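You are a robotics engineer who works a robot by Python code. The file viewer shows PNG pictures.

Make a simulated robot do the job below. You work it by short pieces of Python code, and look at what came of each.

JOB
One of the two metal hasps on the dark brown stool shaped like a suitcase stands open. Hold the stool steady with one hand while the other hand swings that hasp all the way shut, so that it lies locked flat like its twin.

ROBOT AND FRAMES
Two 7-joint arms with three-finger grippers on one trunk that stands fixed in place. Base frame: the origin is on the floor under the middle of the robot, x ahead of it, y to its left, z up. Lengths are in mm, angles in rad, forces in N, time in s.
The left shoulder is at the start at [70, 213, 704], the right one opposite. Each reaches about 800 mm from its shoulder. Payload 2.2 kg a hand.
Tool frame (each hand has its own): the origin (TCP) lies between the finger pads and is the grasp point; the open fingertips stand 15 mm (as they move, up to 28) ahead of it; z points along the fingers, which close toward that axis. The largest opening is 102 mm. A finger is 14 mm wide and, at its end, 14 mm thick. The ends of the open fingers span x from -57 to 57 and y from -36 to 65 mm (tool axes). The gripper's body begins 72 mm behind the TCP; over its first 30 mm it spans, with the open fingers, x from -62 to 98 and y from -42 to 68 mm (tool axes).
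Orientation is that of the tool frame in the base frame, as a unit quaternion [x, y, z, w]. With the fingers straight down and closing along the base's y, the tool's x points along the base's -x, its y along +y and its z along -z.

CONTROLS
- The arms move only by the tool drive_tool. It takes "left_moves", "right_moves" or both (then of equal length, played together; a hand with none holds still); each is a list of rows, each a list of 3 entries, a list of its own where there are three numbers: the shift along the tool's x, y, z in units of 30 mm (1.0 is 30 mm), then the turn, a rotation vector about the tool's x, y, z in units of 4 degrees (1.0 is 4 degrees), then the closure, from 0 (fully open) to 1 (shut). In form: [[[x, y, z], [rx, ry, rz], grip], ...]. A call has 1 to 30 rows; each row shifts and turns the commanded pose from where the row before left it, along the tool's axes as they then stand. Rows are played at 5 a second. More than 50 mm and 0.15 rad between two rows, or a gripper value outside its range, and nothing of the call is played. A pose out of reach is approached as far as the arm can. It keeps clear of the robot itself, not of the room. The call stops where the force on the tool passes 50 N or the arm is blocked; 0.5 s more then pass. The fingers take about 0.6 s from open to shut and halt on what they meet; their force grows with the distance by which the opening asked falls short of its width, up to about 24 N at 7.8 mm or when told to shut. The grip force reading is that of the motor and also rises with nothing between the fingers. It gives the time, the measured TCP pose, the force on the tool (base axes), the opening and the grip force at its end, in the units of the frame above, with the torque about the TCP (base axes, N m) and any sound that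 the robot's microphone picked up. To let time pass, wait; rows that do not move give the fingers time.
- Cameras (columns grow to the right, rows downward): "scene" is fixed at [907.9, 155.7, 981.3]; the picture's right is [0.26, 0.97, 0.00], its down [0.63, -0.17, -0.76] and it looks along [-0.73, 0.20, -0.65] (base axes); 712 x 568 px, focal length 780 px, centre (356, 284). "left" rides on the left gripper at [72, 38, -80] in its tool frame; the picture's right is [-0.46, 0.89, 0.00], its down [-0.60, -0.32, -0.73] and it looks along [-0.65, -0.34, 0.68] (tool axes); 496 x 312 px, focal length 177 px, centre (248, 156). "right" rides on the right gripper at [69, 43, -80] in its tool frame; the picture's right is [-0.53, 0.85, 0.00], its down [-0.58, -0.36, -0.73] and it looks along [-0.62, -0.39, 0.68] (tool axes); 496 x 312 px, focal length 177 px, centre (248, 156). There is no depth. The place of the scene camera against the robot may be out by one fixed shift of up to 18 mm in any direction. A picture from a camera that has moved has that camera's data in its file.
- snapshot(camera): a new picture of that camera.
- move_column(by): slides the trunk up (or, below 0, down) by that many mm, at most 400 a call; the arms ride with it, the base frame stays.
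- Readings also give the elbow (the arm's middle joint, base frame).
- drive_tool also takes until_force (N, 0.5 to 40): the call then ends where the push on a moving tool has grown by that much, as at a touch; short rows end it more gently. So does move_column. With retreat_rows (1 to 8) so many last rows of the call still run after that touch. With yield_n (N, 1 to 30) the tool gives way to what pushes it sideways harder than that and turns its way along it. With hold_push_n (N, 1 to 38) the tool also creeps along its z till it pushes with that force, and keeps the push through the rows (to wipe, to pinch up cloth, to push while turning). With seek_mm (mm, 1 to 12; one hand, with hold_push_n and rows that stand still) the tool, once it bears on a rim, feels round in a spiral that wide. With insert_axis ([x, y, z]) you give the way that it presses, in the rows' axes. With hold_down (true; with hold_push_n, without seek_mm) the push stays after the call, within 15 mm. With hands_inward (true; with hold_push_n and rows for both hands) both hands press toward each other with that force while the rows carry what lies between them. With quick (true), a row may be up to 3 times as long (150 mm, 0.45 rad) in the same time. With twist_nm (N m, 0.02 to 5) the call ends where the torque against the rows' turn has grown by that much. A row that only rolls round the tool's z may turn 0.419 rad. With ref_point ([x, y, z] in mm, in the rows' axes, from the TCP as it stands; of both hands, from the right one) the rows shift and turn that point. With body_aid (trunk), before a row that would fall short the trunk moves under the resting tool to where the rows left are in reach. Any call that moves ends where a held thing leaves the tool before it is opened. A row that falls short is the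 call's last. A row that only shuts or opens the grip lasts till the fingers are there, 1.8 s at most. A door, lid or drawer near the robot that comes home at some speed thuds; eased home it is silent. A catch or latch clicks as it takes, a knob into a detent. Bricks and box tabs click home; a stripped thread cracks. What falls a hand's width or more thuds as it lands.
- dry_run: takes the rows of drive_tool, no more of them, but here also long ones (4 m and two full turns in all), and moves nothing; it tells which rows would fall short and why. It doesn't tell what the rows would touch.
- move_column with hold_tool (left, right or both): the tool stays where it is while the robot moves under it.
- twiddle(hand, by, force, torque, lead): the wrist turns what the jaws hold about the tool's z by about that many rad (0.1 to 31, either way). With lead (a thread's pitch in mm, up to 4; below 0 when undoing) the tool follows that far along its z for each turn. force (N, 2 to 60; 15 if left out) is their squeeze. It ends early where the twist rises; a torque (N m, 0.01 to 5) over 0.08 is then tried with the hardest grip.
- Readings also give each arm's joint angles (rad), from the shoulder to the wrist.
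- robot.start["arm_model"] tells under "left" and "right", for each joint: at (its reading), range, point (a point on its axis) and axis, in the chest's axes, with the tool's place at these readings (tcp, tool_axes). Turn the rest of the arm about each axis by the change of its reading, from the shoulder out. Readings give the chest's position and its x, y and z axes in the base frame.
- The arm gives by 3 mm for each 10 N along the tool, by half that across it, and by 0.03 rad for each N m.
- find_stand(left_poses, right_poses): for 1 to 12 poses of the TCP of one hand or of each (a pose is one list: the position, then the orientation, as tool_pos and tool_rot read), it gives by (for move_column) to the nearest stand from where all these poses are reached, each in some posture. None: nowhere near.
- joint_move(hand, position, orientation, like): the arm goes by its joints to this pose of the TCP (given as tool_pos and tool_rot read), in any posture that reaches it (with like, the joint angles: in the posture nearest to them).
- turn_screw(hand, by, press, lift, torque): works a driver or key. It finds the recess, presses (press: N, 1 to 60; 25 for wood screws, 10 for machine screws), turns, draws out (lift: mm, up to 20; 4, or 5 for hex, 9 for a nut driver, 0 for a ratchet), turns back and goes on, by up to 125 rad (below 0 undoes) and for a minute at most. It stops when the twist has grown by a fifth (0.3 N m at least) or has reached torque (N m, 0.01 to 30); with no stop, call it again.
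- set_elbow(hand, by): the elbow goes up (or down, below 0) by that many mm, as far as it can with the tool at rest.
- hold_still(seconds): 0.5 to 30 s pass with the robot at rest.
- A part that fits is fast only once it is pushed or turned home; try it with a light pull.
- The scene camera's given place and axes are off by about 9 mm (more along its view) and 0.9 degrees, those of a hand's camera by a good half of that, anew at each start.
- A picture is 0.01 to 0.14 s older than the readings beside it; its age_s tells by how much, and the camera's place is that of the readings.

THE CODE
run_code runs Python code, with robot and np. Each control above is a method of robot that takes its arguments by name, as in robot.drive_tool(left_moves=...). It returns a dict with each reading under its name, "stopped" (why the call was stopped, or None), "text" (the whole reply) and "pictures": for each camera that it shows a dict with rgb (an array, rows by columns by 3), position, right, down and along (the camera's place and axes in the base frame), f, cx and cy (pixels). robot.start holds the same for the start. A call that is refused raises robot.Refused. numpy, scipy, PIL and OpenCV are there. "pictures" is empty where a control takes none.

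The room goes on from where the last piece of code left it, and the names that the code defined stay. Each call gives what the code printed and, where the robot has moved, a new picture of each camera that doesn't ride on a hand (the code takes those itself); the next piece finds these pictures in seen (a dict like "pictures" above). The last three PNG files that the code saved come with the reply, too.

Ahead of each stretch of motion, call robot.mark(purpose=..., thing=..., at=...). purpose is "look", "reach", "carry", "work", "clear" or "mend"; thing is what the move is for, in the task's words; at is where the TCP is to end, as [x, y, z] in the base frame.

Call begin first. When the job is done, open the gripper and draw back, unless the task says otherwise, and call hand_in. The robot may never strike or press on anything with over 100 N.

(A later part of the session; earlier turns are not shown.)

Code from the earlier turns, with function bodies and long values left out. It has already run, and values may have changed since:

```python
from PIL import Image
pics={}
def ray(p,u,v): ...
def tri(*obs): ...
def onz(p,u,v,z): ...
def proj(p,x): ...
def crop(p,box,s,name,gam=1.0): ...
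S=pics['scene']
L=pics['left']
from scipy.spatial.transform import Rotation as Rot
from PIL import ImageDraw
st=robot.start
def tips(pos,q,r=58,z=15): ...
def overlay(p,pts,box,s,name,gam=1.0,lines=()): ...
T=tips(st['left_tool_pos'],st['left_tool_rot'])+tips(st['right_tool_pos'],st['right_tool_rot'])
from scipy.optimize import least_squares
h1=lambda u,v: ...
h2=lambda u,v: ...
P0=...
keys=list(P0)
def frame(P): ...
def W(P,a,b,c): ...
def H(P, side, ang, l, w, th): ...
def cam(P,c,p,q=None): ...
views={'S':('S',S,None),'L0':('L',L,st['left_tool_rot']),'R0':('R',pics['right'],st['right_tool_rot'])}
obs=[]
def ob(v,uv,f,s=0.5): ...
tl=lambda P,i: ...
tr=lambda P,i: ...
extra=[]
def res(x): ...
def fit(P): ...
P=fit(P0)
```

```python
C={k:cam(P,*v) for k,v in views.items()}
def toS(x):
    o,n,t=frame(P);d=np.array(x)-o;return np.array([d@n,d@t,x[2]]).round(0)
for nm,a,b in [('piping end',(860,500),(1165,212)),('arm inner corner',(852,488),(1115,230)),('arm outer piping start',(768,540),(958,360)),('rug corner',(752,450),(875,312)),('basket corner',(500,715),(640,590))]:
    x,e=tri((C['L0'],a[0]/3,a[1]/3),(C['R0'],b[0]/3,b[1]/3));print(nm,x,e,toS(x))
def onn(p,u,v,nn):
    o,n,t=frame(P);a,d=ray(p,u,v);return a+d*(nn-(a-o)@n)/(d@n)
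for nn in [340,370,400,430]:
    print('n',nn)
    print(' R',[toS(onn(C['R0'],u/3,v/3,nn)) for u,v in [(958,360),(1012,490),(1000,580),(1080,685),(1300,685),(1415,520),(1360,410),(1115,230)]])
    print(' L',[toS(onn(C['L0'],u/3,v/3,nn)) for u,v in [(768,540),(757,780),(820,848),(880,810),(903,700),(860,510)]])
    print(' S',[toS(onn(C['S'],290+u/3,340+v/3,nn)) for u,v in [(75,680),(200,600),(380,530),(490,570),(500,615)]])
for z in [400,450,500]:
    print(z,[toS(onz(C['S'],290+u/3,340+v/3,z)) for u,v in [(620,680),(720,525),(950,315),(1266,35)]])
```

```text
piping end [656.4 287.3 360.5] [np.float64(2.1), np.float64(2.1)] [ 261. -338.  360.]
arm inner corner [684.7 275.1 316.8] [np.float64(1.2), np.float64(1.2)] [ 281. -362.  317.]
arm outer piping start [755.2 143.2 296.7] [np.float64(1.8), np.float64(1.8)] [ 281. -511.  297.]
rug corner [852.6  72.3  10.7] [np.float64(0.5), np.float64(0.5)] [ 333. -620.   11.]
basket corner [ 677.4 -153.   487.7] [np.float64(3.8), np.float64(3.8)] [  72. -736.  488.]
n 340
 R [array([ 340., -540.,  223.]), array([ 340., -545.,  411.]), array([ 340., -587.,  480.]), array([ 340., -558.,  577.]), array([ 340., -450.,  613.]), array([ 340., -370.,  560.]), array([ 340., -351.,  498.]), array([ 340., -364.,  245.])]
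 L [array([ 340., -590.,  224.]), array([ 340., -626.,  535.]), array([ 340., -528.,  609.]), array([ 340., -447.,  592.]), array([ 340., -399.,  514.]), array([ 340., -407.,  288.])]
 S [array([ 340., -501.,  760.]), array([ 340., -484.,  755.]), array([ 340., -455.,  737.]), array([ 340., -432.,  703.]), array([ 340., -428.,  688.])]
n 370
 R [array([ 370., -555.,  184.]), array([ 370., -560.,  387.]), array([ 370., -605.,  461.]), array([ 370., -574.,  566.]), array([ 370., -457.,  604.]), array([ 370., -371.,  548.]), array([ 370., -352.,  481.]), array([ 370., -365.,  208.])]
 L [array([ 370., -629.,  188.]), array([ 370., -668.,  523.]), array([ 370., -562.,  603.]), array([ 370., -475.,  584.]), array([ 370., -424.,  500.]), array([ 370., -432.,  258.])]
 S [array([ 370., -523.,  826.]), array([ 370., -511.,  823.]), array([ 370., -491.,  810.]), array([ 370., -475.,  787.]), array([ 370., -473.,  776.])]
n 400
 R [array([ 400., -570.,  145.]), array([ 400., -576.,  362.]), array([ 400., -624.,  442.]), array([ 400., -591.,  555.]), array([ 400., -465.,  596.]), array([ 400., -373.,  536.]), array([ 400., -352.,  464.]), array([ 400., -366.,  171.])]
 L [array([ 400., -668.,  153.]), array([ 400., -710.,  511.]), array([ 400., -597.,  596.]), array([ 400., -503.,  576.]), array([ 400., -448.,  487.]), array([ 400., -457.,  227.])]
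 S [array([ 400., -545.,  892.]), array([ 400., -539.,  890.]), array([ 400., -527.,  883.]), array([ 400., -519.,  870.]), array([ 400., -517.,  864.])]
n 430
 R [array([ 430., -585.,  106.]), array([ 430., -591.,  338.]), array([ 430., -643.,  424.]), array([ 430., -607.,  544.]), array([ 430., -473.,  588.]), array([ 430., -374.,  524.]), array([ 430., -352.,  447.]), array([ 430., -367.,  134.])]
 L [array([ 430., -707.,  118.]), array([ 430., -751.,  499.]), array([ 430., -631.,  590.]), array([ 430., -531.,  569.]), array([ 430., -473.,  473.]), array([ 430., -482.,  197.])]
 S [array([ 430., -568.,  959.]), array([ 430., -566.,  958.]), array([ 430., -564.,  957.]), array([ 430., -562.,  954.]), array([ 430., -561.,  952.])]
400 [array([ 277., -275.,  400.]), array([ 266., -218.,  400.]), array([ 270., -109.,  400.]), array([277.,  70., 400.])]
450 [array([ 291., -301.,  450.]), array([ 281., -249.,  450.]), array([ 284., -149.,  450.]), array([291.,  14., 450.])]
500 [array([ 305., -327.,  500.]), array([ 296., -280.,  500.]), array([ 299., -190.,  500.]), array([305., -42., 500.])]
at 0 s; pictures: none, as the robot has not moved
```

```python
def intool(p,pos,q):
    R=Rot.from_quat(q).inv();o=dict(p);o['position']=R.apply(p['position']-np.array(pos))
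    for k in ['right','down','along']:o[k]=R.apply(p[k])
    return o
SL=intool(C['S'],st['left_tool_pos'],st['left_tool_rot']);SR=intool(C['S'],st['right_tool_pos'],st['right_tool_rot'])
for a,b in [((243,215),(823,68)),((378,152),(869,43)),((283,365),(820,142)),((410,300),(866,115)),((183,180),(782,48)),((541,381),(877,181))]:
    x,e=tri((SR,a[0]/3,80+a[1]/3),(SL,b[0]/2,b[1]/2));print(x,e,np.hypot(*x[:2]).round(),np.degrees(np.arctan2(x[1],x[0])).round())
rect=lambda a,b,z:[W(P,i*a,j*b,z) for i,j in [(1,1),(1,-1),(-1,-1),(-1,1),(1,1)]]
ring=lambda pos,q,r,z:[np.array(pos)+Rot.from_quat(q).apply([r*np.cos(a),r*np.sin(a),z]) for a in np.linspace(0,6.283,40)]
overlay(C['S'],[],(0,0,712,568),2,'o1.png',0.6,[rect(155,233,-60),rect(135,213,0),ring(st['left_tool_pos'],st['left_tool_rot'],42,-80),ring(st['right_tool_pos'],st['right_tool_rot'],42,-80)])
overlay(C['L0'],[],(0,0,496,312),2,'o2.png',0.6,[rect(155,233,-20),rect(135,213,0)])
for uv in [(275,494),(597.5,433)]: print('foot',toS(onz(C['S'],*uv,8)))
for uv in [(565,375),(606,338)]: print('handle',toS(onz(C['S'],*uv,364)))
print(toS(np.array([70,213,704])),toS(np.array([70,-213,704])),toS(np.array(st['left_tool_pos'])),toS(np.array(st['right_tool_pos'])))
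```

```text
[ -59.3   19.3 -115.7] [np.float64(1.3), np.float64(1.3)] 62.0 162.0
[ -42.2   44.  -115.7] [np.float64(1.1), np.float64(1.1)] 61.0 134.0
[-60.9  19.2 -85.1] [np.float64(0.2), np.float64(0.2)] 64.0 163.0
[-45.6  43.7 -86.1] [np.float64(0.2), np.float64(0.2)] 63.0 136.0
[ -43.3    8.3 -117.1] [np.float64(0.0), np.float64(0.0)] 44.0 169.0
[ -6.8  65.2 -35.9] [np.float64(0.3), np.float64(0.3)] 66.0 96.0
foot [-126. -216.    8.]
foot [132. 216.   8.]
handle [178. -34. 364.]
handle [176.  45. 364.]
[-291. -127.  704.] [-492. -502.  704.] [ -15. -140.  617.] [   5. -421.  637.]
at 0 s; pictures: o1.png, o2.png
```

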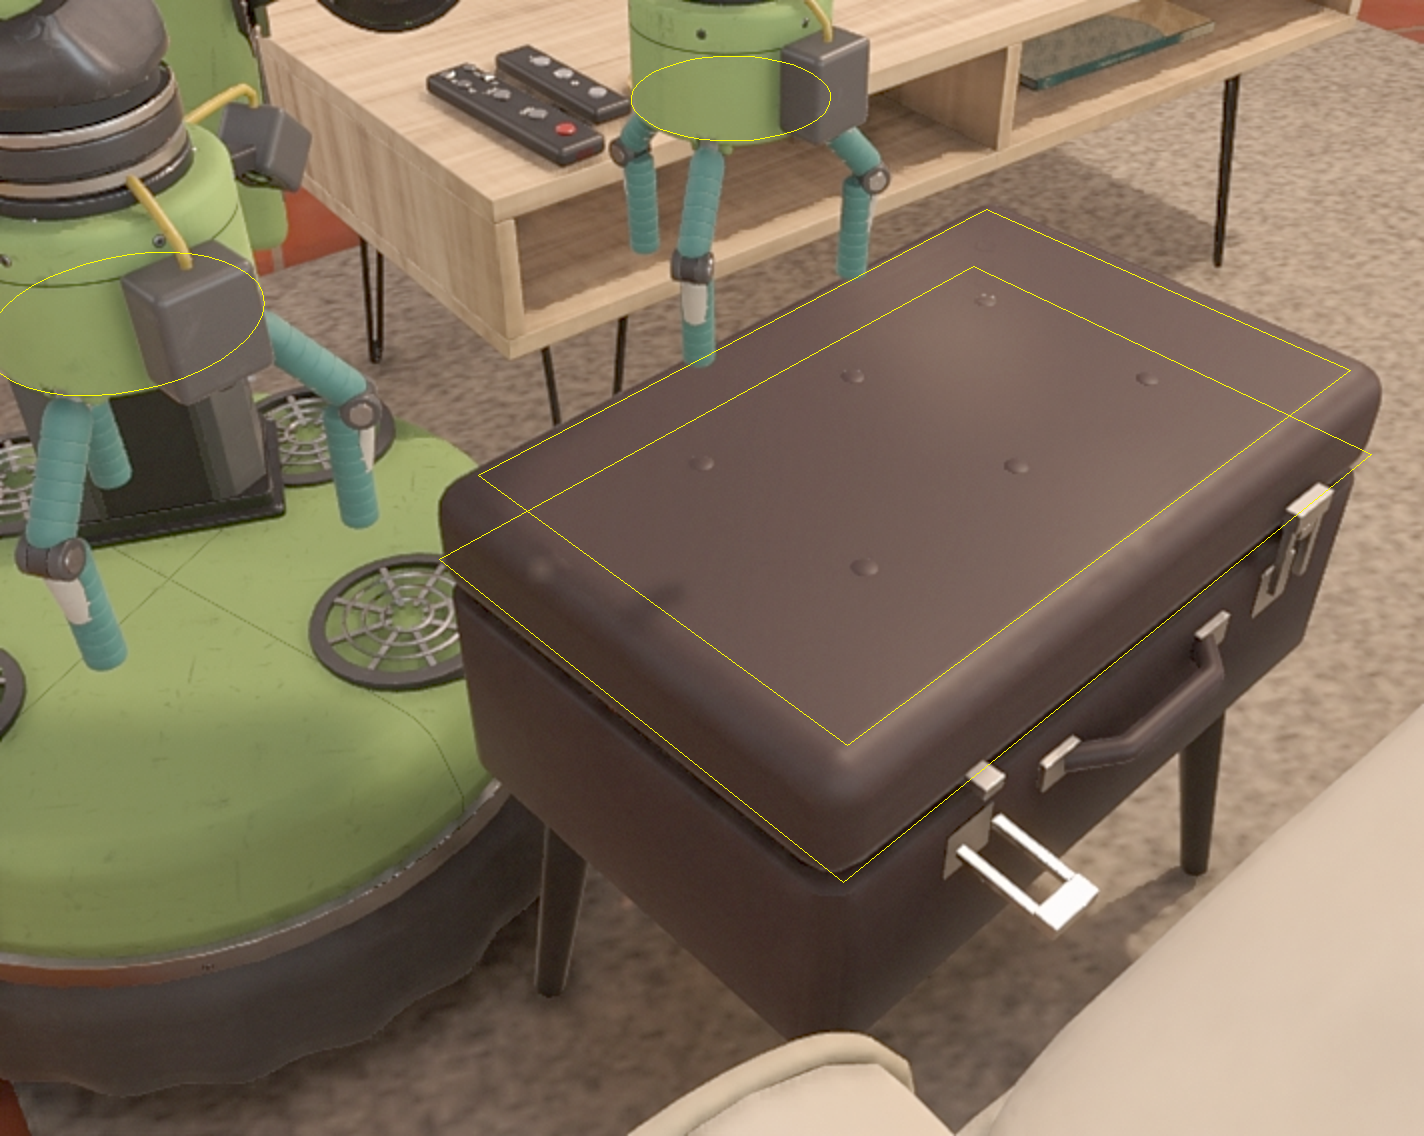

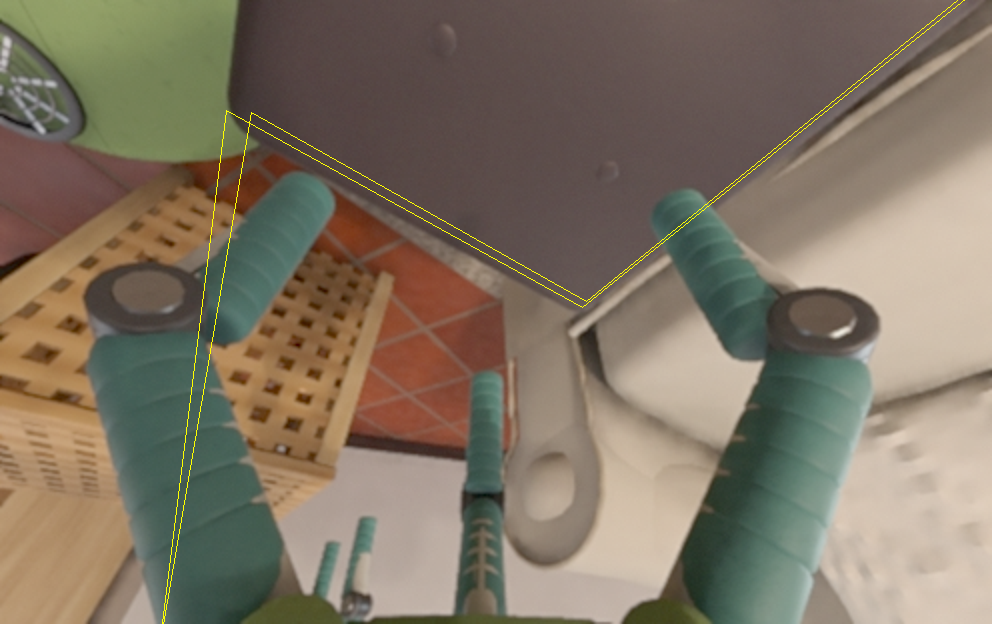

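```python
from scipy.spatial.transform import Slerp
def B(nn,tt,z):
    x=W(P,nn,tt,0);x[2]=z;return x
def left_R(alpha,lean,roll):
    o,n,t=frame(P);Z=np.array([0,0,1.]);a,l=np.radians([alpha,lean])
    d=(-np.cos(a)*t-np.sin(a)*Z)*np.cos(l)-np.sin(l)*n
    up=-np.sin(a)*t+np.cos(a)*Z
    f=Rot.from_rotvec(d*np.radians(roll)).apply(up)   # direction of the finger at 210 deg
    x=Rot.from_rotvec(-d*np.radians(210)).apply(f)
    return Rot.from_matrix(np.c_[x,np.cross(d,x),d])
def rows_from(p0,R0,poses,grips):
    rows=[];p=np.array(p0,float);R=R0
    if np.isscalar(grips):grips=[grips]*len(poses)
    for (q,Q),g in zip(poses,grips):
        rows.append([(R.inv().apply(q-p)/30).tolist(),(np.degrees((R.inv()*Q).as_rotvec())/4).tolist(),float(g)]);p,R=q,Q
    return rows
def ease(N):
    s=np.arange(1,N+1)/N;return 0.35*s+0.65*(3*s**2-2*s**3)
def bez(pts,s):
    pts=[np.array(p,float) for p in pts]
    while len(pts)>1:pts=[a*(1-s)+b*s for a,b in zip(pts,pts[1:])]
    return pts[0]
def path(pts,R0,R1,N):
    sl=Slerp([0,1],Rot.concatenate([R0,R1]));return [(bez(pts,s),sl(min(s,1))) for s in ease(N)]
pose=lambda r,h:(np.array(r[h+'_tool_pos'],float),Rot.from_quat(r[h+'_tool_rot']))
pl,Rl=pose(st,'left');pr,Rr=pose(st,'right')
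RL=left_R(55,0,15);dL=RL.apply([0,0,1])
RR=Rot.from_euler('z',28,degrees=True)*Rr
N=12
pre=B(207,-75,480)-28*dL
Lp=path([pl,B(170,-75,590),pre],Rl,RL,N);Rp=path([pr,B(-45,-210,620),B(-50,-185,468+28+15)],Rr,RR,N)
Lrows=rows_from(pl,Rl,Lp,np.minimum(1,np.arange(1,N+1)/8));Rrows=rows_from(pr,Rr,Rp,np.minimum(1,np.arange(1,N+1)/8)*0.5)
print(np.degrees((Rl.inv()*RL).magnitude()))
r=robot.dry_run(left_moves=Lrows,right_moves=Rrows);print(r['text'])
RE=left_R(55,12,35)
more=[(B(207,-95,345)-28*dL,RL),(B(207,-125,337)-28*dL,RL),(B(205,-125,385)-28*dL,RL),(B(178,-140,420)-28*RE.apply([0,0,1]),RE)]
r=robot.dry_run(left_moves=rows_from(pl,Rl,Lp+more,1),right_moves=rows_from(pr,Rr,Rp+[(B(-50,-185,494),RR)]*4,0.5));print(r['text'])
```

```text
57.847920396998894
left hand would fall short: row 5, 6, 7, 8, 9, 10, 11, 12 (row 5: joint 7 at its end (1 is at the shoulder); short by 21.0 mm and 0.07 rad; another posture of the arm reaches the last pose; with body_aid the robot looks for a place from which the rows are in reach)
right hand would fall short: row 6, 7, 8, 9, 10, 11, 12 (row 6: the arm would meet the robot's body; short by 22.0 mm and 0.035 rad; no clear posture reaches the last pose from here; it does with the tool turned by [0.471, 0.244, 0.0] rad about the base axes; with body_aid the robot looks for a place from which the rows are in reach)
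left hand would fall short: row 5, 6, 7, 8, 9, 10, 11, 12, 13, 14, 15, 16 (row 5: joint 7 at its end (1 is at the shoulder); short by 21.0 mm and 0.07 rad; another posture of the arm reaches the last pose; with body_aid the robot looks for a place from which the rows are in reach)
right hand would fall short: row 6, 7, 8, 9, 10, 11, 12, 13, 14, 15, 16 (row 6: joint 2 at its end (1 is at the shoulder); short by 21.0 mm and 0.035 rad; no clear posture reaches the last pose from here; it does with the tool turned by [0.471, 0.244, 0.0] rad about the base axes; with body_aid the robot looks for a place from which the rows are in reach)
at 0 s; pictures: scene
```

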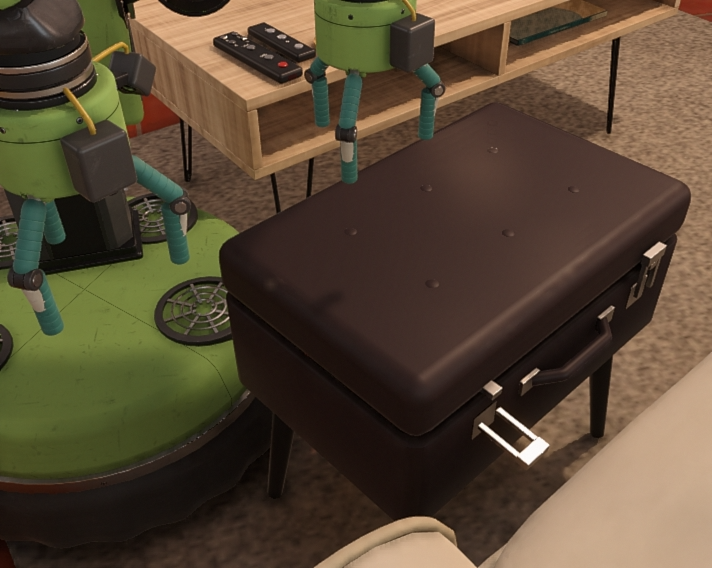

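```python
AM=st['arm_model']
def fk(h,q,chest=(0,-0.5,703.9)):
    m=AM[h];R=np.eye(3);T=np.zeros(3);pts=[]
    for i in range(7):
        p=np.array(m['point'][i]);pts.append(R@p+T+chest)
        a=np.array(m['axis'][i]);Ri=Rot.from_rotvec(a/np.linalg.norm(a)*(q[i]-m['at'][i])).as_matrix()
        T=R@(p-Ri@p)+T;R=R@Ri
    return R@np.array(m['tcp'])+T+chest,Rot.from_matrix(R@np.array(m['tool_axes']).T),pts
def ik(h,p,R,q0,chest=(0,-0.5,703.9),mg=0.05):
    rg=np.array(AM[h]['range']);q0=np.clip(q0,rg[:,0]+mg+1e-3,rg[:,1]-mg-1e-3)
    def f(q):
        x,Q,_=fk(h,q,chest);return np.r_[x-p,200*(Q*R.inv()).as_rotvec(),1.0*(q-q0)]
    s=least_squares(f,q0,bounds=(rg[:,0]+mg,rg[:,1]-mg),max_nfev=40);return s.x,np.linalg.norm(s.fun[:6])
o_,n_,t_=frame(P)
def right_R(tilt,az,spin=0):
    a=np.radians(az);ax=np.array([np.sin(a),-np.cos(a),0])
    return Rot.from_rotvec(ax*np.radians(tilt))*Rot.from_euler('z',spin,degrees=True)*Rr
for nn in [-80,-40,0,40,80]:
  for tilt,az in [(20,110),(30,110),(30,140),(40,120)]:
    R=right_R(tilt,az);p=B(nn,-190,470)-28*R.apply([0,0,1])
    q,e=ik('right',p,R,np.array(AM['right']['at']))
    d=robot.dry_run(right_moves=rows_from(pr,Rr,[(p+[0,0,40],R),(p,R)],1),left_moves=rows_from(pl,Rl,[(B(150,0,620),Rot.from_euler('z',1.0)*Rl)]*2,1))
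    print(nn,tilt,az,q.round(2),round(e,1),d['text'][:230].replace('\n',' | '))
for roll in [15,-45,-105,-165,135,75]:
    q=np.array(AM['left']['at']);R=left_R(55,0,roll);q[6]=0
    q,e=ik('left',B(207,-125,337)-28*R.apply([0,0,1]),R,q);print(roll,q.round(2),round(e,1),toS(fk('left',q)[2][3]))
```

```text
-80 20 110 [ 1.5  -0.3  -1.53  1.51 -1.61  1.28 -1.34] 0.0 every row is in reach
-80 30 110 [ 1.38 -0.17 -1.49  1.63 -1.68  1.17 -1.37] 0.0 every row is in reach
-80 30 140 [ 1.41 -0.29 -1.48  1.28 -1.35  1.32 -1.61] 0.0 every row is in reach
-80 40 120 [ 1.29 -0.1  -1.45  1.59 -1.54  1.09 -1.55] 0.0 every row is in reach
-40 20 110 [ 1.54 -0.35 -1.57  1.3  -1.5   1.24 -1.5 ] 0.6 every row is in reach
-40 30 110 [ 1.41 -0.23 -1.49  1.43 -1.6   1.16 -1.52] 0.0 every row is in reach
-40 30 140 [ 1.5  -0.35 -1.57  1.08 -1.19  1.27 -1.78] 6.7 every row is in reach
-40 40 120 [ 1.31 -0.17 -1.44  1.37 -1.46  1.11 -1.7 ] 0.0 every row is in reach
0 20 110 [ 1.54 -0.35 -1.57  1.19 -1.48  1.19 -1.62] 15.8 right hand would fall short: row 1, 2 (row 1: joint 2 at its end (1 is at the shoulder); short by 18.0 mm and 0.017 rad; no clear posture reaches the last pose from here; it does with the tool turned by [0.192, 0.175, 0.035] rad a
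0 30 110 [ 1.43 -0.31 -1.49  1.19 -1.52  1.16 -1.69] 0.0 every row is in reach
0 30 140 [ 1.49 -0.35 -1.57  0.99 -1.18  1.23 -1.86] 26.3 right hand would fall short: row 1, 2 (row 1: joint 2 at its end (1 is at the shoulder); short by 56.0 mm and 0.122 rad; no clear posture reaches the last pose from here; it does with the tool turned by [0.244, 0.017, -0.105] rad 
0 40 120 [ 1.32 -0.27 -1.41  1.11 -1.39  1.16 -1.87] 0.0 every row is in reach
40 20 110 [ 1.53 -0.35 -1.57  1.09 -1.47  1.14 -1.72] 33.6 right hand would fall short: row 1, 2 (row 1: joint 2 at its end (1 is at the shoulder); short by 70.0 mm and 0.105 rad; no clear posture reaches the last pose from here; it does with the tool turned by [0.262, 0.0, -0.035] rad ab
40 30 110 [ 1.49 -0.35 -1.57  1.02 -1.36  1.07 -1.84] 12.0 right hand would fall short: row 1, 2 (row 1: joint 2 at its end (1 is at the shoulder); short by 8.0 mm and 0.017 rad; no clear posture reaches the last pose from here; it does with the tool turned by [0.262, 0.017, -0.052] rad a
40 30 140 [ 1.49 -0.35 -1.57  0.92 -1.17  1.19 -1.92] 47.6 right hand would fall short: row 1, 2 (row 1: joint 2 at its end (1 is at the shoulder); short by 110.0 mm and 0.244 rad; no clear posture reaches the last pose from here; it does with the tool turned by [0.489, 0.035, -0.192] rad
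40 40 120 [ 1.44 -0.35 -1.57  0.87 -1.12  1.08 -2.07] 8.3 every row is in reach
80 20 110 [ 1.52 -0.35 -1.57  1.01 -1.46  1.08 -1.8 ] 53.5 right hand would fall short: row 1, 2 (row 1: joint 2 at its end (1 is at the shoulder); short by 118.0 mm and 0.175 rad; no clear posture reaches the last pose from here; it does with the tool turned by [0.524, 0.017, -0.052] rad
80 30 110 [ 1.48 -0.35 -1.57  0.94 -1.34  1.02 -1.92] 33.6 right hand would fall short: row 1, 2 (row 1: joint 2 at its end (1 is at the shoulder); short by 76.0 mm and 0.157 rad; no clear posture reaches the last pose from here; it does with the tool turned by [0.175, -0.157, -0.122] rad
80 30 140 [ 1.49 -0.35 -1.57  0.86 -1.17  1.13 -1.98] 70.2 right hand would fall short: row 1, 2 (row 1: joint 2 at its end (1 is at the shoulder); short by 149.0 mm and 0.297 rad; no clear posture reaches the last pose from here; with body_aid the robot looks for a place from which the r
80 40 120 [ 1.44 -0.35 -1.57  0.81 -1.1   1.02 -2.12] 32.1 right hand would fall short: row 1, 2 (row 1: joint 2 at its end (1 is at the shoulder); short by 71.0 mm and 0.192 rad; no clear posture reaches the last pose from here; it does with the tool turned by [0.314, -0.262, -0.332] rad
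15 [ 0.57  0.95 -0.3   0.93 -1.58  1.45  1.92] 0.0 [-71.  28. 565.]
-45 [-1.1   1.87  0.49  1.52 -0.96  0.61 -2.95] 66.5 [-66.  74. 728.]
-105 [ 0.57  0.95 -0.31  0.93 -1.57  1.45 -2.27] 0.0 [-71.  28. 565.]
-165 [ 0.57  0.95 -0.31  0.93 -1.57  1.45 -1.22] 0.0 [-71.  28. 565.]
135 [ 0.57  0.95 -0.31  0.93 -1.58  1.45 -0.18] 0.0 [-71.  28. 565.]
75 [ 0.57  0.95 -0.3   0.93 -1.58  1.45  0.87] 0.0 [-71.  28. 565.]
at 0 s; pictures: scene
```

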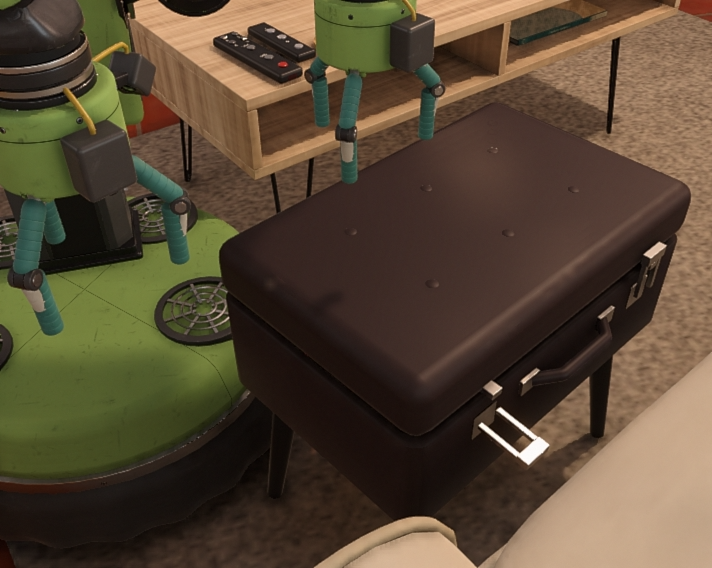

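```python
TIP=26.
def handpts():
    parts={}
    A=np.linspace(0,2*np.pi,24,endpoint=False)
    parts['body']=np.array([[r*np.cos(a),r*np.sin(a),z] for a in A for z,r in [(-78,42),(-95,42),(-115,42),(-135,43),(-160,45),(-190,50),(-215,55)]])
    def box(ang,rs,w,zs):
        e=np.array([np.cos(ang),np.sin(ang),0]);f=np.array([-e[1],e[0],0]);return np.array([e*r+f*k+[0,0,z] for r in rs for k in(-w,0,w) for z in zs])
    parts['box']=box(np.radians(150),(44,62),16,(-84,-100,-118))
    parts['cam']=box(np.radians(28),(45,75,105),17,(-70,-90,-115))
    F=[];K=[]
    for a in np.radians([90,210,330]):
        e=np.array([np.cos(a),np.sin(a),0])
        F+=[e*8+[7*np.cos(b),7*np.sin(b),z] for b in A for z in np.arange(TIP,-22,-2)]
        K+=[e*r+[10*np.cos(b),10*np.sin(b),z] for b in A[::2] for r,z in[(16,-16),(16,-24),(18,-32),(24,-55),(30,-75)]]
    parts['fing']=np.array(F);parts['knuck']=np.array(K);return parts
HP=handpts()
def SF(X):
    o,n,t=frame(P);return np.c_[(X-o)@n,(X-o)@t,X[:,2]]
def sdbox(X,c,h,r=0):
    q=np.abs(X-c)-(np.array(h)-r);return np.linalg.norm(np.maximum(q,0),axis=1)+np.minimum(q.max(1),0)-r
def sofa(X):return (268+0.3*(X[:,2]-400)-X[:,0])*0.96
def clear(p,R):
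    out={}
    for k,v in HP.items():
        X=SF(p+R.apply(v))
        for nm,d in [('stool',sdbox(X,[0,0,P['zt']-110],[155,233,110],18)),('handle',np.minimum(sdbox(X,[170,0,365],[17,52,9],6),sdbox(X,[160,0,365],[14,78,9],6))),('sofa',sofa(X))]:
            if nm not in out or d.min()<out[nm][0]:out[nm]=(round(float(d.min())),k)
    return out
for al,le,ro in [(55,0,-165),(55,4,-165),(55,6,-165),(55,5,-175),(50,5,-165),(60,5,-165),(55,4,-155)]:
    R=left_R(al,le,ro);print(al,le,ro,clear(B(209,-120,337)-TIP*R.apply([0,0,1]),R))
RL=left_R(55,5,-165);dL=RL.apply([0,0,1])
RR=right_R(22,108);dR=RR.apply([0,0,1])
N=22
pre=B(216,-74,403)-TIP*dL
preR=B(-72,-188,P['zt']+4)-(TIP+14)*dR
Lp=path([pl,B(150,-70,625),B(230,10,540),pre],Rl,RL,N);Rp=path([pr,preR-90*dR,preR],Rr,RR,N)
g=np.minimum(1,np.arange(1,N+1)/12)
Lrows=rows_from(pl,Rl,Lp,g);Rrows=rows_from(pr,Rr,Rp,g)
print(np.degrees((Rl.inv()*RL).magnitude()),max(np.linalg.norm(r[1])*4 for r in Lrows),max(np.linalg.norm(r[0])*30 for r in Lrows))
ql=np.array(AM['left']['at']);qr=np.array(AM['right']['at'])
for (p,R),(p2,R2) in zip(Lp,Rp):
    ql,e=ik('left',p,R,ql);qr,e2=ik('right',p2,R2,qr)
    print(toS(p),clear(p,R),ql.round(1),toS(fk('left',ql)[2][3]),toS(fk('right',qr)[2][5]))
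print(robot.dry_run(left_moves=Lrows,right_moves=Rrows)['text'])
```

```text
55 0 -165 {'stool': (-1, 'box'), 'handle': (20, 'knuck'), 'sofa': (22, 'body')}
55 4 -165 {'stool': (7, 'box'), 'handle': (23, 'knuck'), 'sofa': (15, 'body')}
55 6 -165 {'stool': (11, 'box'), 'handle': (24, 'knuck'), 'sofa': (11, 'body')}
55 5 -175 {'stool': (4, 'box'), 'handle': (26, 'knuck'), 'sofa': (13, 'body')}
50 5 -165 {'stool': (9, 'box'), 'handle': (14, 'box'), 'sofa': (11, 'body')}
60 5 -165 {'stool': (9, 'box'), 'handle': (27, 'knuck'), 'sofa': (14, 'body')}
55 4 -155 {'stool': (12, 'cam'), 'handle': (21, 'knuck'), 'sofa': (15, 'body')}
133.99146253603766 8.053581519821972 22.812318695105922
[  -5. -136.  617.] {'stool': (123, 'fing'), 'handle': (267, 'fing'), 'sofa': (287, 'box')} [ 0.   1.9  0.3  2.2 -1.1  1.6 -2.4] [-136.  110.  812.] [   1. -415.  849.]
[   8. -131.  618.] {'stool': (123, 'fing'), 'handle': (260, 'fing'), 'sofa': (272, 'box')} [ 0.   1.9  0.3  2.1 -1.1  1.6 -2.4] [-134.  108.  813.] [  -4. -408.  847.]
[  23. -123.  617.] {'stool': (122, 'fing'), 'handle': (251, 'fing'), 'sofa': (255, 'box')} [-0.   1.9  0.2  2.1 -1.1  1.6 -2.4] [-131.  106.  814.] [ -10. -398.  843.]
[  41. -115.  616.] {'stool': (121, 'fing'), 'handle': (241, 'fing'), 'sofa': (235, 'box')} [-0.1  1.9  0.2  2.  -1.1  1.6 -2.4] [-127.  102.  817.] [ -17. -388.  839.]
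[  60. -106.  614.] {'stool': (118, 'fing'), 'handle': (230, 'fing'), 'sofa': (214, 'box')} [-0.1  2.   0.2  1.9 -1.1  1.6 -2.4] [-122.   96.  819.] [ -24. -377.  835.]
[ 79. -95. 610.] {'stool': (114, 'fing'), 'handle': (219, 'fing'), 'sofa': (192, 'box')} [-0.2  2.   0.2  1.7 -1.   1.6 -2.4] [-114.   89.  821.] [ -31. -366.  829.]
[ 99. -85. 605.] {'stool': (109, 'fing'), 'handle': (208, 'fing'), 'sofa': (172, 'box')} [-0.3  2.   0.3  1.6 -1.   1.6 -2.4] [-106.   81.  823.] [ -39. -354.  823.]
[118. -75. 598.] {'stool': (101, 'fing'), 'handle': (197, 'fing'), 'sofa': (152, 'box')} [-0.4  2.   0.3  1.5 -0.9  1.6 -2.4] [-95.  72. 822.] [ -46. -343.  816.]
[136. -65. 589.] {'stool': (93, 'fing'), 'handle': (187, 'fing'), 'sofa': (134, 'box')} [-0.5  2.1  0.3  1.3 -0.8  1.6 -2.4] [-83.  61. 819.] [ -53. -333.  809.]
[153. -55. 579.] {'stool': (83, 'fing'), 'handle': (176, 'fing'), 'sofa': (118, 'body')} [-0.6  2.1  0.3  1.2 -0.8  1.6 -2.4] [-70.  50. 813.] [ -59. -323.  801.]
[168. -47. 567.] {'stool': (74, 'fing'), 'handle': (164, 'fing'), 'sofa': (97, 'body')} [-0.7  2.1  0.3  1.  -0.7  1.6 -2.4] [-57.  38. 803.] [ -65. -314.  793.]
[181. -41. 554.] {'stool': (65, 'fing'), 'handle': (151, 'fing'), 'sofa': (79, 'body')} [-0.9  2.1  0.4  0.9 -0.6  1.6 -2.3] [-44.  26. 789.] [ -71. -306.  784.]
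[192. -36. 540.] {'stool': (57, 'fing'), 'handle': (137, 'fing'), 'sofa': (64, 'body')} [-1.   2.1  0.4  0.8 -0.5  1.6 -2.3] [-32.  15. 773.] [ -75. -299.  775.]
[201. -33. 525.] {'stool': (50, 'fing'), 'handle': (123, 'fing'), 'sofa': (52, 'body')} [-1.1  2.3  0.1  0.6 -0.1  1.6 -2.3] [-18. -11. 766.] [ -79. -294.  766.]
[208. -33. 509.] {'stool': (45, 'fing'), 'handle': (109, 'fing'), 'sofa': (43, 'body')} [-1.1  2.3  0.   0.7  0.   1.5 -2.2] [-19.  -9. 765.] [ -82. -289.  756.]
[213. -34. 494.] {'stool': (43, 'fing'), 'handle': (95, 'fing'), 'sofa': (37, 'body')} [-1.1  2.2  0.   0.7  0.   1.5 -2.1] [-21.  -3. 763.] [ -85. -286.  747.]
[217. -36. 479.] {'stool': (43, 'fing'), 'handle': (82, 'fing'), 'sofa': (33, 'body')} [-1.1  2.2  0.   0.8  0.1  1.4 -2.1] [-23.   2. 761.] [ -86. -284.  739.]
[219. -40. 465.] {'stool': (45, 'fing'), 'handle': (70, 'fing'), 'sofa': (31, 'body')} [-1.1  2.2  0.   0.8  0.1  1.3 -2. ] [-24.   6. 759.] [ -88. -282.  730.]
[219. -45. 452.] {'stool': (44, 'knuck'), 'handle': (59, 'fing'), 'sofa': (28, 'body')} [-1.1  2.2  0.   0.9  0.1  1.3 -1.9] [-25.   8. 758.] [ -88. -282.  723.]
[219. -50. 440.] {'stool': (41, 'box'), 'handle': (50, 'fing'), 'sofa': (26, 'body')} [-1.1  2.2  0.   0.9  0.1  1.2 -1.9] [-26.  11. 757.] [ -89. -281.  717.]
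[219. -55. 431.] {'stool': (32, 'box'), 'handle': (44, 'fing'), 'sofa': (25, 'body')} [-1.1  2.2  0.   0.9  0.1  1.2 -1.8] [-27.  12. 756.] [ -89. -281.  711.]
[218. -59. 424.] {'stool': (26, 'box'), 'handle': (40, 'fing'), 'sofa': (25, 'body')} [-1.1  2.2  0.   1.   0.2  1.1 -1.8] [-27.  13. 756.] [ -89. -281.  707.]
left hand would fall short: row 15, 16, 17, 18 (row 15: joint 1 at its end (1 is at the shoulder); short by 9.0 mm and 0.07 rad; another posture of the arm reaches the last pose; with body_aid the robot looks for a place from which the rows are in reach)
at 0 s; pictures: scene
```

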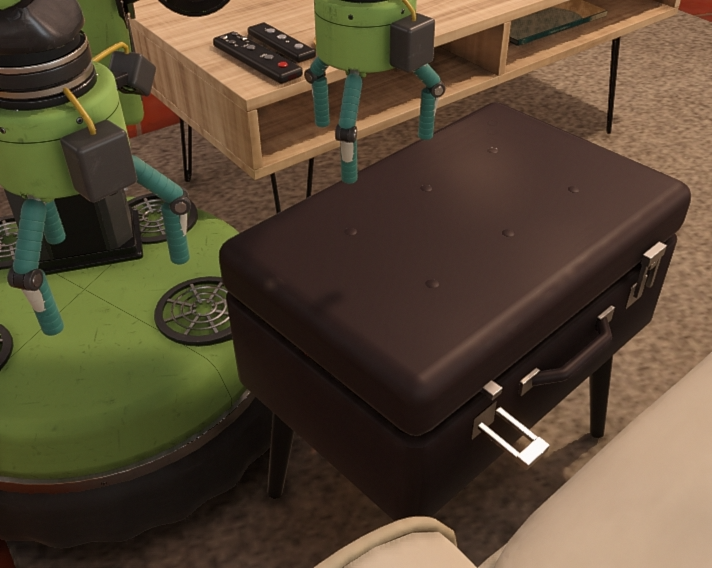

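```python
def haspdist(p,R,ang):
    X=SF(p+R.apply(np.r_[HP['fing'],HP['knuck']]))-[P['hn'],-P['th'],P['zt']+P['hz']]
    Y=np.c_[X[:,0]*np.sin(ang)+X[:,2]*np.cos(ang),X[:,1],X[:,0]*np.cos(ang)-X[:,2]*np.sin(ang)]
    d=sdbox(Y,[P['hl']/2,0,0],[P['hl']/2,P['hw'],P['ht']]);return d.min(),Y[d.argmin()].round(0)
def arcpose(deg,R,l,w):
    a=np.radians(deg);d=R.apply([0,0,1])
    for off in np.arange(70,0,-0.25):
        p=H(P,-1,a,l,w,off)-TIP*d
        if haspdist(p,R,a)[0]<=0.1:return p,R
def arc(degs):
    out=[]
    for deg in degs:
        R=left_R(58,np.interp(deg,[5,70],[12,4]),-160)
        out.append(arcpose(deg,R,np.interp(deg,[0,45,93],[50,44,47]),np.interp(deg,[10,93],[4,19])))
    return out
RL=left_R(58,4,-160);dL=RL.apply([0,0,1])
degs=[93,75,60,45,30,15,0];A=arc(degs)
for deg,(p,R) in zip(degs,A):print(deg,toS(p+TIP*R.apply([0,0,1])),haspdist(p,R,np.radians(deg))[1],clear(p,R))
under=A[0][0]+5*t_
pre=under-72*dL
print('pre tip',toS(pre+TIP*dL),haspdist(pre,RL,P['ang']))
N=22
Lp=path([pl,B(130,-115,600),B(212,-70,540),pre],Rl,RL,N)
Lrows=rows_from(pl,Rl,Lp,g)
print([min(v[0] for v in clear(p,R).values()) for p,R in Lp])
print(robot.dry_run(left_moves=Lrows,right_moves=Rrows)['text'])
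print(robot.dry_run(left_moves=rows_from(pl,Rl,Lp+[(under,RL)]+A,1),right_moves=rows_from(pr,Rr,Rp+[(preR+14*dR,RR)]*8,1))['text'])
```

```text
93 [ 209. -121.  341.] [52. 16.  5.] {'stool': (9, 'box'), 'handle': (26, 'knuck'), 'sofa': (17, 'body')}
75 [ 215. -125.  353.] [57. 16.  5.] {'stool': (15, 'box'), 'handle': (36, 'knuck'), 'sofa': (15, 'body')}
60 [ 215. -127.  367.] [50. 17.  4.] {'stool': (18, 'box'), 'handle': (47, 'knuck'), 'sofa': (16, 'body')}
45 [ 214. -130.  380.] [54. 17.  4.] {'stool': (21, 'box'), 'handle': (57, 'knuck'), 'sofa': (18, 'body')}
30 [ 208. -133.  395.] [60. 17.  4.] {'stool': (26, 'box'), 'handle': (60, 'fing'), 'sofa': (24, 'body')}
15 [ 195. -136.  409.] [60. 11.  5.] {'stool': (22, 'knuck'), 'handle': (61, 'fing'), 'sofa': (33, 'body')}
0 [ 182. -136.  418.] [53.  5.  4.] {'stool': (12, 'knuck'), 'handle': (63, 'fing'), 'sofa': (42, 'body')}
pre tip [214. -78. 402.] (np.float64(51.61252117413136), array([ 54.,  51., -43.]))
[121, 120, 117, 114, 110, 104, 98, 91, 82, 72, 62, 53, 44, 38, 33, 32, 34, 38, 37, 33, 31, 25]
left hand would fall short: row 19, 20, 21, 22 (row 19: joint 1 at its end (1 is at the shoulder); short by 11.0 mm and 0.07 rad; another posture of the arm reaches the last pose; with body_aid the robot looks for a place from which the rows are in reach)
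left hand would fall short: row 19, 20, 21, 22, 23, 24, 25, 26, 27, 28, 29, 30 (row 19: joint 1 at its end (1 is at the shoulder); short by 12.0 mm and 0.07 rad; another posture of the arm reaches the last pose; with body_aid the robot looks for a place from which the rows are in reach)
at 0 s; pictures: scene
```

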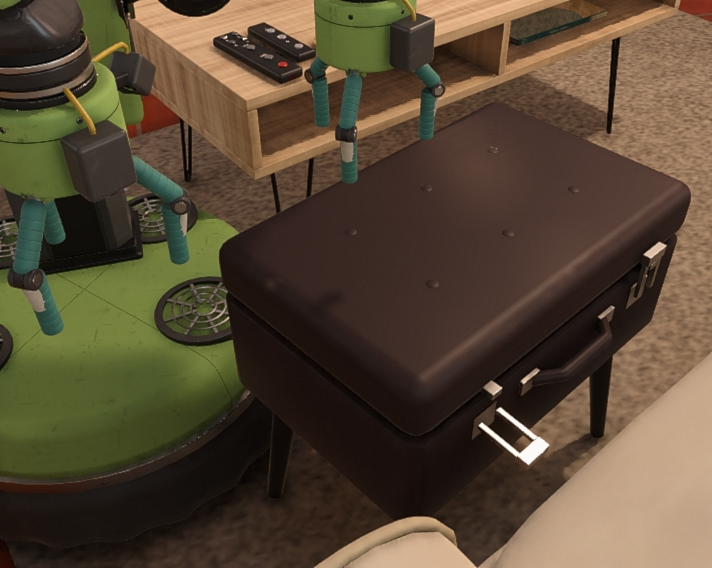

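```python
def ik_e(h,p,R,q0,ez):
    rg=np.array(AM[h]['range'])
    def f(q):
        x,Q,pts=fk(h,q);return np.r_[x-p,200*(Q*R.inv()).as_rotvec(),0.3*(pts[3][2]-ez)]
    return least_squares(f,q0,bounds=(rg[:,0]+.02,rg[:,1]-.02)).x
Rm=left_R(68,2,-140);pm=B(185,-80,560)
q0=np.array(AM['left']['at']);qm=ik_e('left',pm,Rm,q0,735);print(qm.round(2))
for s in np.linspace(0,1,8):
    p,R,pts=fk('left',q0+(qm-q0)*s);print(toS(p),toS(pts[3]),min(x[2] for x in tips(p,R.as_quat(),65,15)).round(),clear(p,R))
Lp=path([pm,B(218,-66,520),pre],Rm,RL,12)
q=qm
for p,R in Lp+[(under,RL)]+A:
    q,e=ik('left',p,R,q);print(toS(p),q.round(2),toS(fk('left',q)[2][3]),clear(p,R))
```

```text
[-1.13  1.81  1.19  1.26 -1.12  1.52 -1.34]
[ -14. -140.  618.] [-137.  110.  813.] 603.0 {'stool': (123, 'fing'), 'handle': (273, 'fing'), 'sofa': (297, 'box')}
[  18. -148.  621.] [-123.  103.  807.] 602.0 {'stool': (125, 'fing'), 'handle': (261, 'fing'), 'sofa': (264, 'box')}
[  50. -151.  620.] [-109.   96.  799.] 597.0 {'stool': (124, 'fing'), 'handle': (249, 'fing'), 'sofa': (233, 'box')}
[  81. -150.  616.] [-98.  91. 788.] 591.0 {'stool': (119, 'fing'), 'handle': (235, 'fing'), 'sofa': (206, 'box')}
[ 111. -143.  608.] [-89.  87. 776.] 582.0 {'stool': (111, 'fing'), 'handle': (219, 'fing'), 'sofa': (183, 'box')}
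[ 139. -129.  596.] [-82.  84. 763.] 571.0 {'stool': (99, 'fing'), 'handle': (201, 'fing'), 'sofa': (156, 'body')}
[ 164. -108.  579.] [-77.  83. 749.] 551.0 {'stool': (85, 'fing'), 'handle': (180, 'fing'), 'sofa': (128, 'body')}
[185. -80. 560.] [-74.  82. 735.] 526.0 {'stool': (72, 'fing'), 'handle': (158, 'fing'), 'sofa': (103, 'body')}
[188. -79. 557.] [-1.1   1.82  1.13  1.24 -1.09  1.51 -1.36] [-73.  80. 738.] {'stool': (70, 'fing'), 'handle': (155, 'fing'), 'sofa': (99, 'body')}
[192. -77. 551.] [-1.1   1.84  1.09  1.2  -1.06  1.49 -1.37] [-70.  77. 739.] {'stool': (67, 'fing'), 'handle': (150, 'fing'), 'sofa': (93, 'body')}
[196. -75. 543.] [-1.1   1.85  1.04  1.16 -1.01  1.46 -1.39] [-67.  74. 740.] {'stool': (63, 'fing'), 'handle': (143, 'fing'), 'sofa': (86, 'body')}
[201. -73. 533.] [-1.1   1.88  0.97  1.11 -0.95  1.43 -1.41] [-63.  69. 741.] {'stool': (57, 'fing'), 'handle': (133, 'fing'), 'sofa': (78, 'body')}
[205. -71. 520.] [-1.1   1.91  0.88  1.06 -0.86  1.4  -1.45] [-58.  63. 742.] {'stool': (52, 'fing'), 'handle': (122, 'fing'), 'sofa': (70, 'body')}
[209. -69. 506.] [-1.1   1.94  0.77  1.01 -0.75  1.36 -1.49] [-52.  56. 744.] {'stool': (47, 'fing'), 'handle': (108, 'fing'), 'sofa': (62, 'body')}
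[212. -68. 490.] [-1.1   1.99  0.63  0.96 -0.6   1.31 -1.55] [-46.  46. 746.] {'stool': (43, 'fing'), 'handle': (94, 'fing'), 'sofa': (54, 'body')}
[214. -66. 474.] [-1.1   2.07  0.43  0.91 -0.37  1.27 -1.64] [-37.  31. 750.] {'stool': (42, 'fing'), 'handle': (80, 'fing'), 'sofa': (47, 'body')}
[215. -66. 458.] [-1.1   2.23  0.02  0.88  0.1   1.23 -1.83] [-21.  -1. 762.] {'stool': (40, 'knuck'), 'handle': (66, 'fing'), 'sofa': (40, 'body')}
[216. -65. 444.] [-1.1   2.22  0.    0.93  0.12  1.17 -1.84] [-22.   1. 761.] {'stool': (37, 'knuck'), 'handle': (54, 'fing'), 'sofa': (35, 'body')}
[216. -65. 432.] [-1.1   2.21  0.    0.96  0.13  1.13 -1.83] [-24.   5. 760.] {'stool': (31, 'box'), 'handle': (45, 'fing'), 'sofa': (32, 'body')}
[215. -65. 424.] [-1.1   2.2   0.    0.99  0.13  1.1  -1.83] [-25.   7. 759.] {'stool': (25, 'box'), 'handle': (40, 'fing'), 'sofa': (30, 'body')}
[ 210. -103.  363.] [-1.1   2.22  0.    1.23  0.17  0.79 -1.86] [-22.   1. 761.] {'stool': (9, 'box'), 'handle': (22, 'knuck'), 'sofa': (17, 'body')}
[ 210. -108.  363.] [-1.1   2.23  0.    1.24  0.18  0.78 -1.86] [-21.  -2. 762.] {'stool': (9, 'box'), 'handle': (26, 'knuck'), 'sofa': (17, 'body')}
[ 216. -111.  375.] [-1.1   2.25  0.    1.2   0.19  0.82 -1.84] [-19.  -7. 764.] {'stool': (15, 'box'), 'handle': (36, 'knuck'), 'sofa': (15, 'body')}
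[ 218. -114.  389.] [-1.1   2.27  0.    1.16  0.18  0.89 -1.82] [-18. -12. 766.] {'stool': (18, 'box'), 'handle': (47, 'knuck'), 'sofa': (16, 'body')}
[ 217. -116.  402.] [-1.1   2.29  0.    1.12  0.18  0.96 -1.79] [-16. -16. 768.] {'stool': (21, 'box'), 'handle': (57, 'knuck'), 'sofa': (18, 'body')}
[ 212. -119.  417.] [-1.1   2.31  0.    1.08  0.17  1.05 -1.77] [-15. -21. 770.] {'stool': (26, 'box'), 'handle': (60, 'fing'), 'sofa': (24, 'body')}
[ 200. -122.  431.] [-1.1   2.32  0.    1.05  0.16  1.13 -1.75] [-14. -24. 771.] {'stool': (22, 'knuck'), 'handle': (61, 'fing'), 'sofa': (33, 'body')}
[ 187. -123.  440.] [-1.1   2.32  0.    1.04  0.15  1.19 -1.75] [-14. -25. 771.] {'stool': (12, 'knuck'), 'handle': (63, 'fing'), 'sofa': (42, 'body')}
at 0 s; pictures: none, as the robot has not moved
```

```python
for ez in [740,700]:
    qm=ik_e('left',pm,Rm,np.array([1.7,0.9,-1.5,1.2,-1.1,1.5,-1.4]),ez);print(qm.round(2))
    for s in np.linspace(0,1,9):
        p,R,pts=fk('left',q0+(qm-q0)*s);print(toS(p),toS(pts[3]),min(x[2] for x in tips(p,R.as_quat(),65,15)).round(),clear(p,R))
    q=qm
    for p,R in Lp[2::3]+[(under,RL)]+A[::2]:
        q,e=ik('left',p,R,q);print('  ',toS(p),q.round(2),toS(fk('left',q)[2][3]))
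```

```text
[ 2.08  1.32 -2.05  1.26 -1.1   1.51 -1.35]
[ -14. -140.  618.] [-137.  110.  813.] 603.0 {'stool': (123, 'fing'), 'handle': (273, 'fing'), 'sofa': (297, 'box')}
[  13. -119.  615.] [-150.  127.  788.] 591.0 {'stool': (119, 'fing'), 'handle': (253, 'fing'), 'sofa': (267, 'box')}
[  37. -104.  604.] [-153.  137.  761.] 574.0 {'stool': (107, 'fing'), 'handle': (231, 'fing'), 'sofa': (240, 'box')}
[ 60. -97. 588.] [-147.  138.  735.] 554.0 {'stool': (90, 'fing'), 'handle': (206, 'fing'), 'sofa': (217, 'box')}
[ 82. -98. 570.] [-134.  132.  716.] 538.0 {'stool': (73, 'fing'), 'handle': (182, 'fing'), 'sofa': (195, 'box')}
[ 106. -102.  556.] [-117.  121.  706.] 526.0 {'stool': (59, 'fing'), 'handle': (162, 'fing'), 'sofa': (170, 'body')}
[ 130. -105.  547.] [-99. 108. 707.] 513.0 {'stool': (50, 'fing'), 'handle': (149, 'fing'), 'sofa': (144, 'body')}
[ 157. -100.  547.] [-84.  94. 719.] 512.0 {'stool': (52, 'fing'), 'handle': (147, 'fing'), 'sofa': (121, 'body')}
[185. -80. 560.] [-75.  82. 740.] 526.0 {'stool': (72, 'fing'), 'handle': (158, 'fing'), 'sofa': (103, 'body')}
   [196. -75. 543.] [ 2.01  1.29 -2.06  1.16 -1.03  1.47 -1.38] [-67.  74. 737.]
   [209. -69. 506.] [ 1.87  1.24 -2.06  1.01 -0.9   1.41 -1.43] [-54.  61. 726.]
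   [215. -66. 458.] [ 1.68  1.19 -2.05  0.87 -0.74  1.35 -1.49] [-43.  47. 706.]
   [215. -65. 424.] [ 1.55  1.15 -2.04  0.77 -0.64  1.32 -1.53] [-37.  37. 688.]
   [ 210. -103.  363.] [ 1.39  1.07 -2.02  0.79 -0.56  1.17 -1.55] [-28.  18. 662.]
   [ 210. -108.  363.] [ 1.4   1.06 -2.02  0.8  -0.57  1.16 -1.54] [-28.  17. 663.]
   [ 218. -114.  389.] [ 1.46  1.04 -2.03  0.77 -0.59  1.23 -1.5 ] [-23.  11. 672.]
   [ 212. -119.  417.] [ 1.53  1.04 -2.04  0.77 -0.62  1.34 -1.46] [-20.   8. 684.]
   [ 187. -123.  440.] [ 1.63  1.12 -2.06  0.95 -0.68  1.36 -1.36] [-32.  30. 700.]
[ 1.42  1.33 -1.18  1.26 -1.31  1.66 -1.29]
[ -14. -140.  618.] [-137.  110.  813.] 603.0 {'stool': (123, 'fing'), 'handle': (273, 'fing'), 'sofa': (297, 'box')}
[  18. -122.  621.] [-145.  124.  791.] 600.0 {'stool': (125, 'fing'), 'handle': (256, 'fing'), 'sofa': (267, 'box')}
[  46. -104.  618.] [-146.  132.  767.] 591.0 {'stool': (121, 'fing'), 'handle': (239, 'fing'), 'sofa': (241, 'box')}
[ 72. -89. 609.] [-142.  134.  744.] 578.0 {'stool': (112, 'fing'), 'handle': (220, 'fing'), 'sofa': (219, 'box')}
[ 96. -80. 597.] [-133.  131.  723.] 565.0 {'stool': (99, 'fing'), 'handle': (201, 'fing'), 'sofa': (199, 'box')}
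[119. -76. 583.] [-120.  123.  707.] 553.0 {'stool': (86, 'fing'), 'handle': (183, 'fing'), 'sofa': (175, 'knuck')}
[141. -76. 570.] [-104.  111.  698.] 543.0 {'stool': (74, 'fing'), 'handle': (168, 'fing'), 'sofa': (148, 'body')}
[163. -78. 562.] [-86.  96. 695.] 530.0 {'stool': (68, 'fing'), 'handle': (159, 'fing'), 'sofa': (124, 'body')}
[185. -80. 560.] [-69.  80. 700.] 526.0 {'stool': (72, 'fing'), 'handle': (158, 'fing'), 'sofa': (103, 'body')}
   [196. -75. 543.] [ 1.39  1.3  -1.19  1.16 -1.29  1.64 -1.31] [-63.  73. 695.]
   [209. -69. 506.] [ 1.31  1.25 -1.2   1.01 -1.23  1.58 -1.34] [-55.  63. 683.]
   [215. -66. 458.] [ 1.21  1.2  -1.21  0.87 -1.15  1.51 -1.38] [-49.  51. 665.]
   [215. -65. 424.] [ 1.13  1.16 -1.21  0.77 -1.09  1.46 -1.41] [-46.  43. 650.]
   [ 210. -103.  363.] [ 1.01  1.08 -1.22  0.79 -1.07  1.31 -1.41] [-42.  26. 624.]
   [ 210. -108.  363.] [ 1.01  1.07 -1.22  0.8  -1.07  1.3  -1.4 ] [-42.  26. 624.]
   [ 218. -114.  389.] [ 1.09  1.06 -1.23  0.77 -1.1   1.38 -1.37] [-35.  18. 633.]
   [ 212. -119.  417.] [ 1.16  1.05 -1.23  0.77 -1.12  1.49 -1.33] [-30.  15. 644.]
   [ 187. -123.  440.] [ 1.17  1.14 -1.23  0.95 -1.1   1.53 -1.22] [-41.  37. 654.]
at 0 s; pictures: none, as the robot has not moved
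```

```python
qm=ik_e('left',pm,Rm,np.array([1.7,0.9,-1.5,1.2,-1.1,1.5,-1.4]),718)
robot.mark(purpose='reach',thing='open hasp',at=pm.tolist())
r=robot.joint_move(hand='left',position=pm.tolist(),orientation=Rm.as_quat().tolist(),like=qm.tolist());print(r['text'])
r1=r
s=robot.snapshot(camera='left');L1=s['pictures']['left']
def haspl(ang,side=-1):
    return [[H(P,side,ang,l,w*P['hw'],k*P['ht']) for l,w in[(0,-1),(P['hl'],-1),(P['hl'],1),(0,1)]] for k in(-1,1)]
overlay(cam(P,'L',L1,r['left_tool_rot']),[W(P,i*P['a'],j*P['b'],1) for i,j in[(1,-1),(1,0),(1,1),(-1,0),(-1,1)]],(0,0,496,312),3,'o2.png',0.7,haspl(P['ang'])[:1])
```

```text
t: 3.7
left_tool_pos: [467.1, 479.0, 561.2]
left_tool_rot: [0.792, -0.579, 0.166, 0.099]
left_ft_force: [-1.5, 0.1, 1.0]
left_torque: [-0.01, 0.03, 0.03]
left_finger_gap: 100.2
left_gripper_force: 0.1
left_joint angles: [1.7, 1.347, -1.548, 1.264, -1.222, 1.593, -1.314]
left_elbow: [165.5, 501.3, 718.7]
right_tool_pos: [469.2, 92.7, 637.3]
right_tool_rot: [0.0, 1.0, 0.001, 0.001]
right_ft_force: [-0.2, -0.2, -0.3]
right_torque: [-0.04, 0.01, -0.01]
right_finger_gap: 99.9
right_gripper_force: 0.1
right_joint angles: [1.845, -0.099, -1.44, 1.11, -1.37, 1.78, -1.892]
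right_elbow: [355.2, -155.1, 788.0]
trunk travel left (down, up): [-241.0, 699.0]
chest position: [0.0, -0.5, 703.9]
chest axes: [[1.0, 0.0, -0.0001], [0.0, 1.0, 0.0], [0.0001, 0.0, 1.0]]
at 4 s; pictures: scene, o2.png
```

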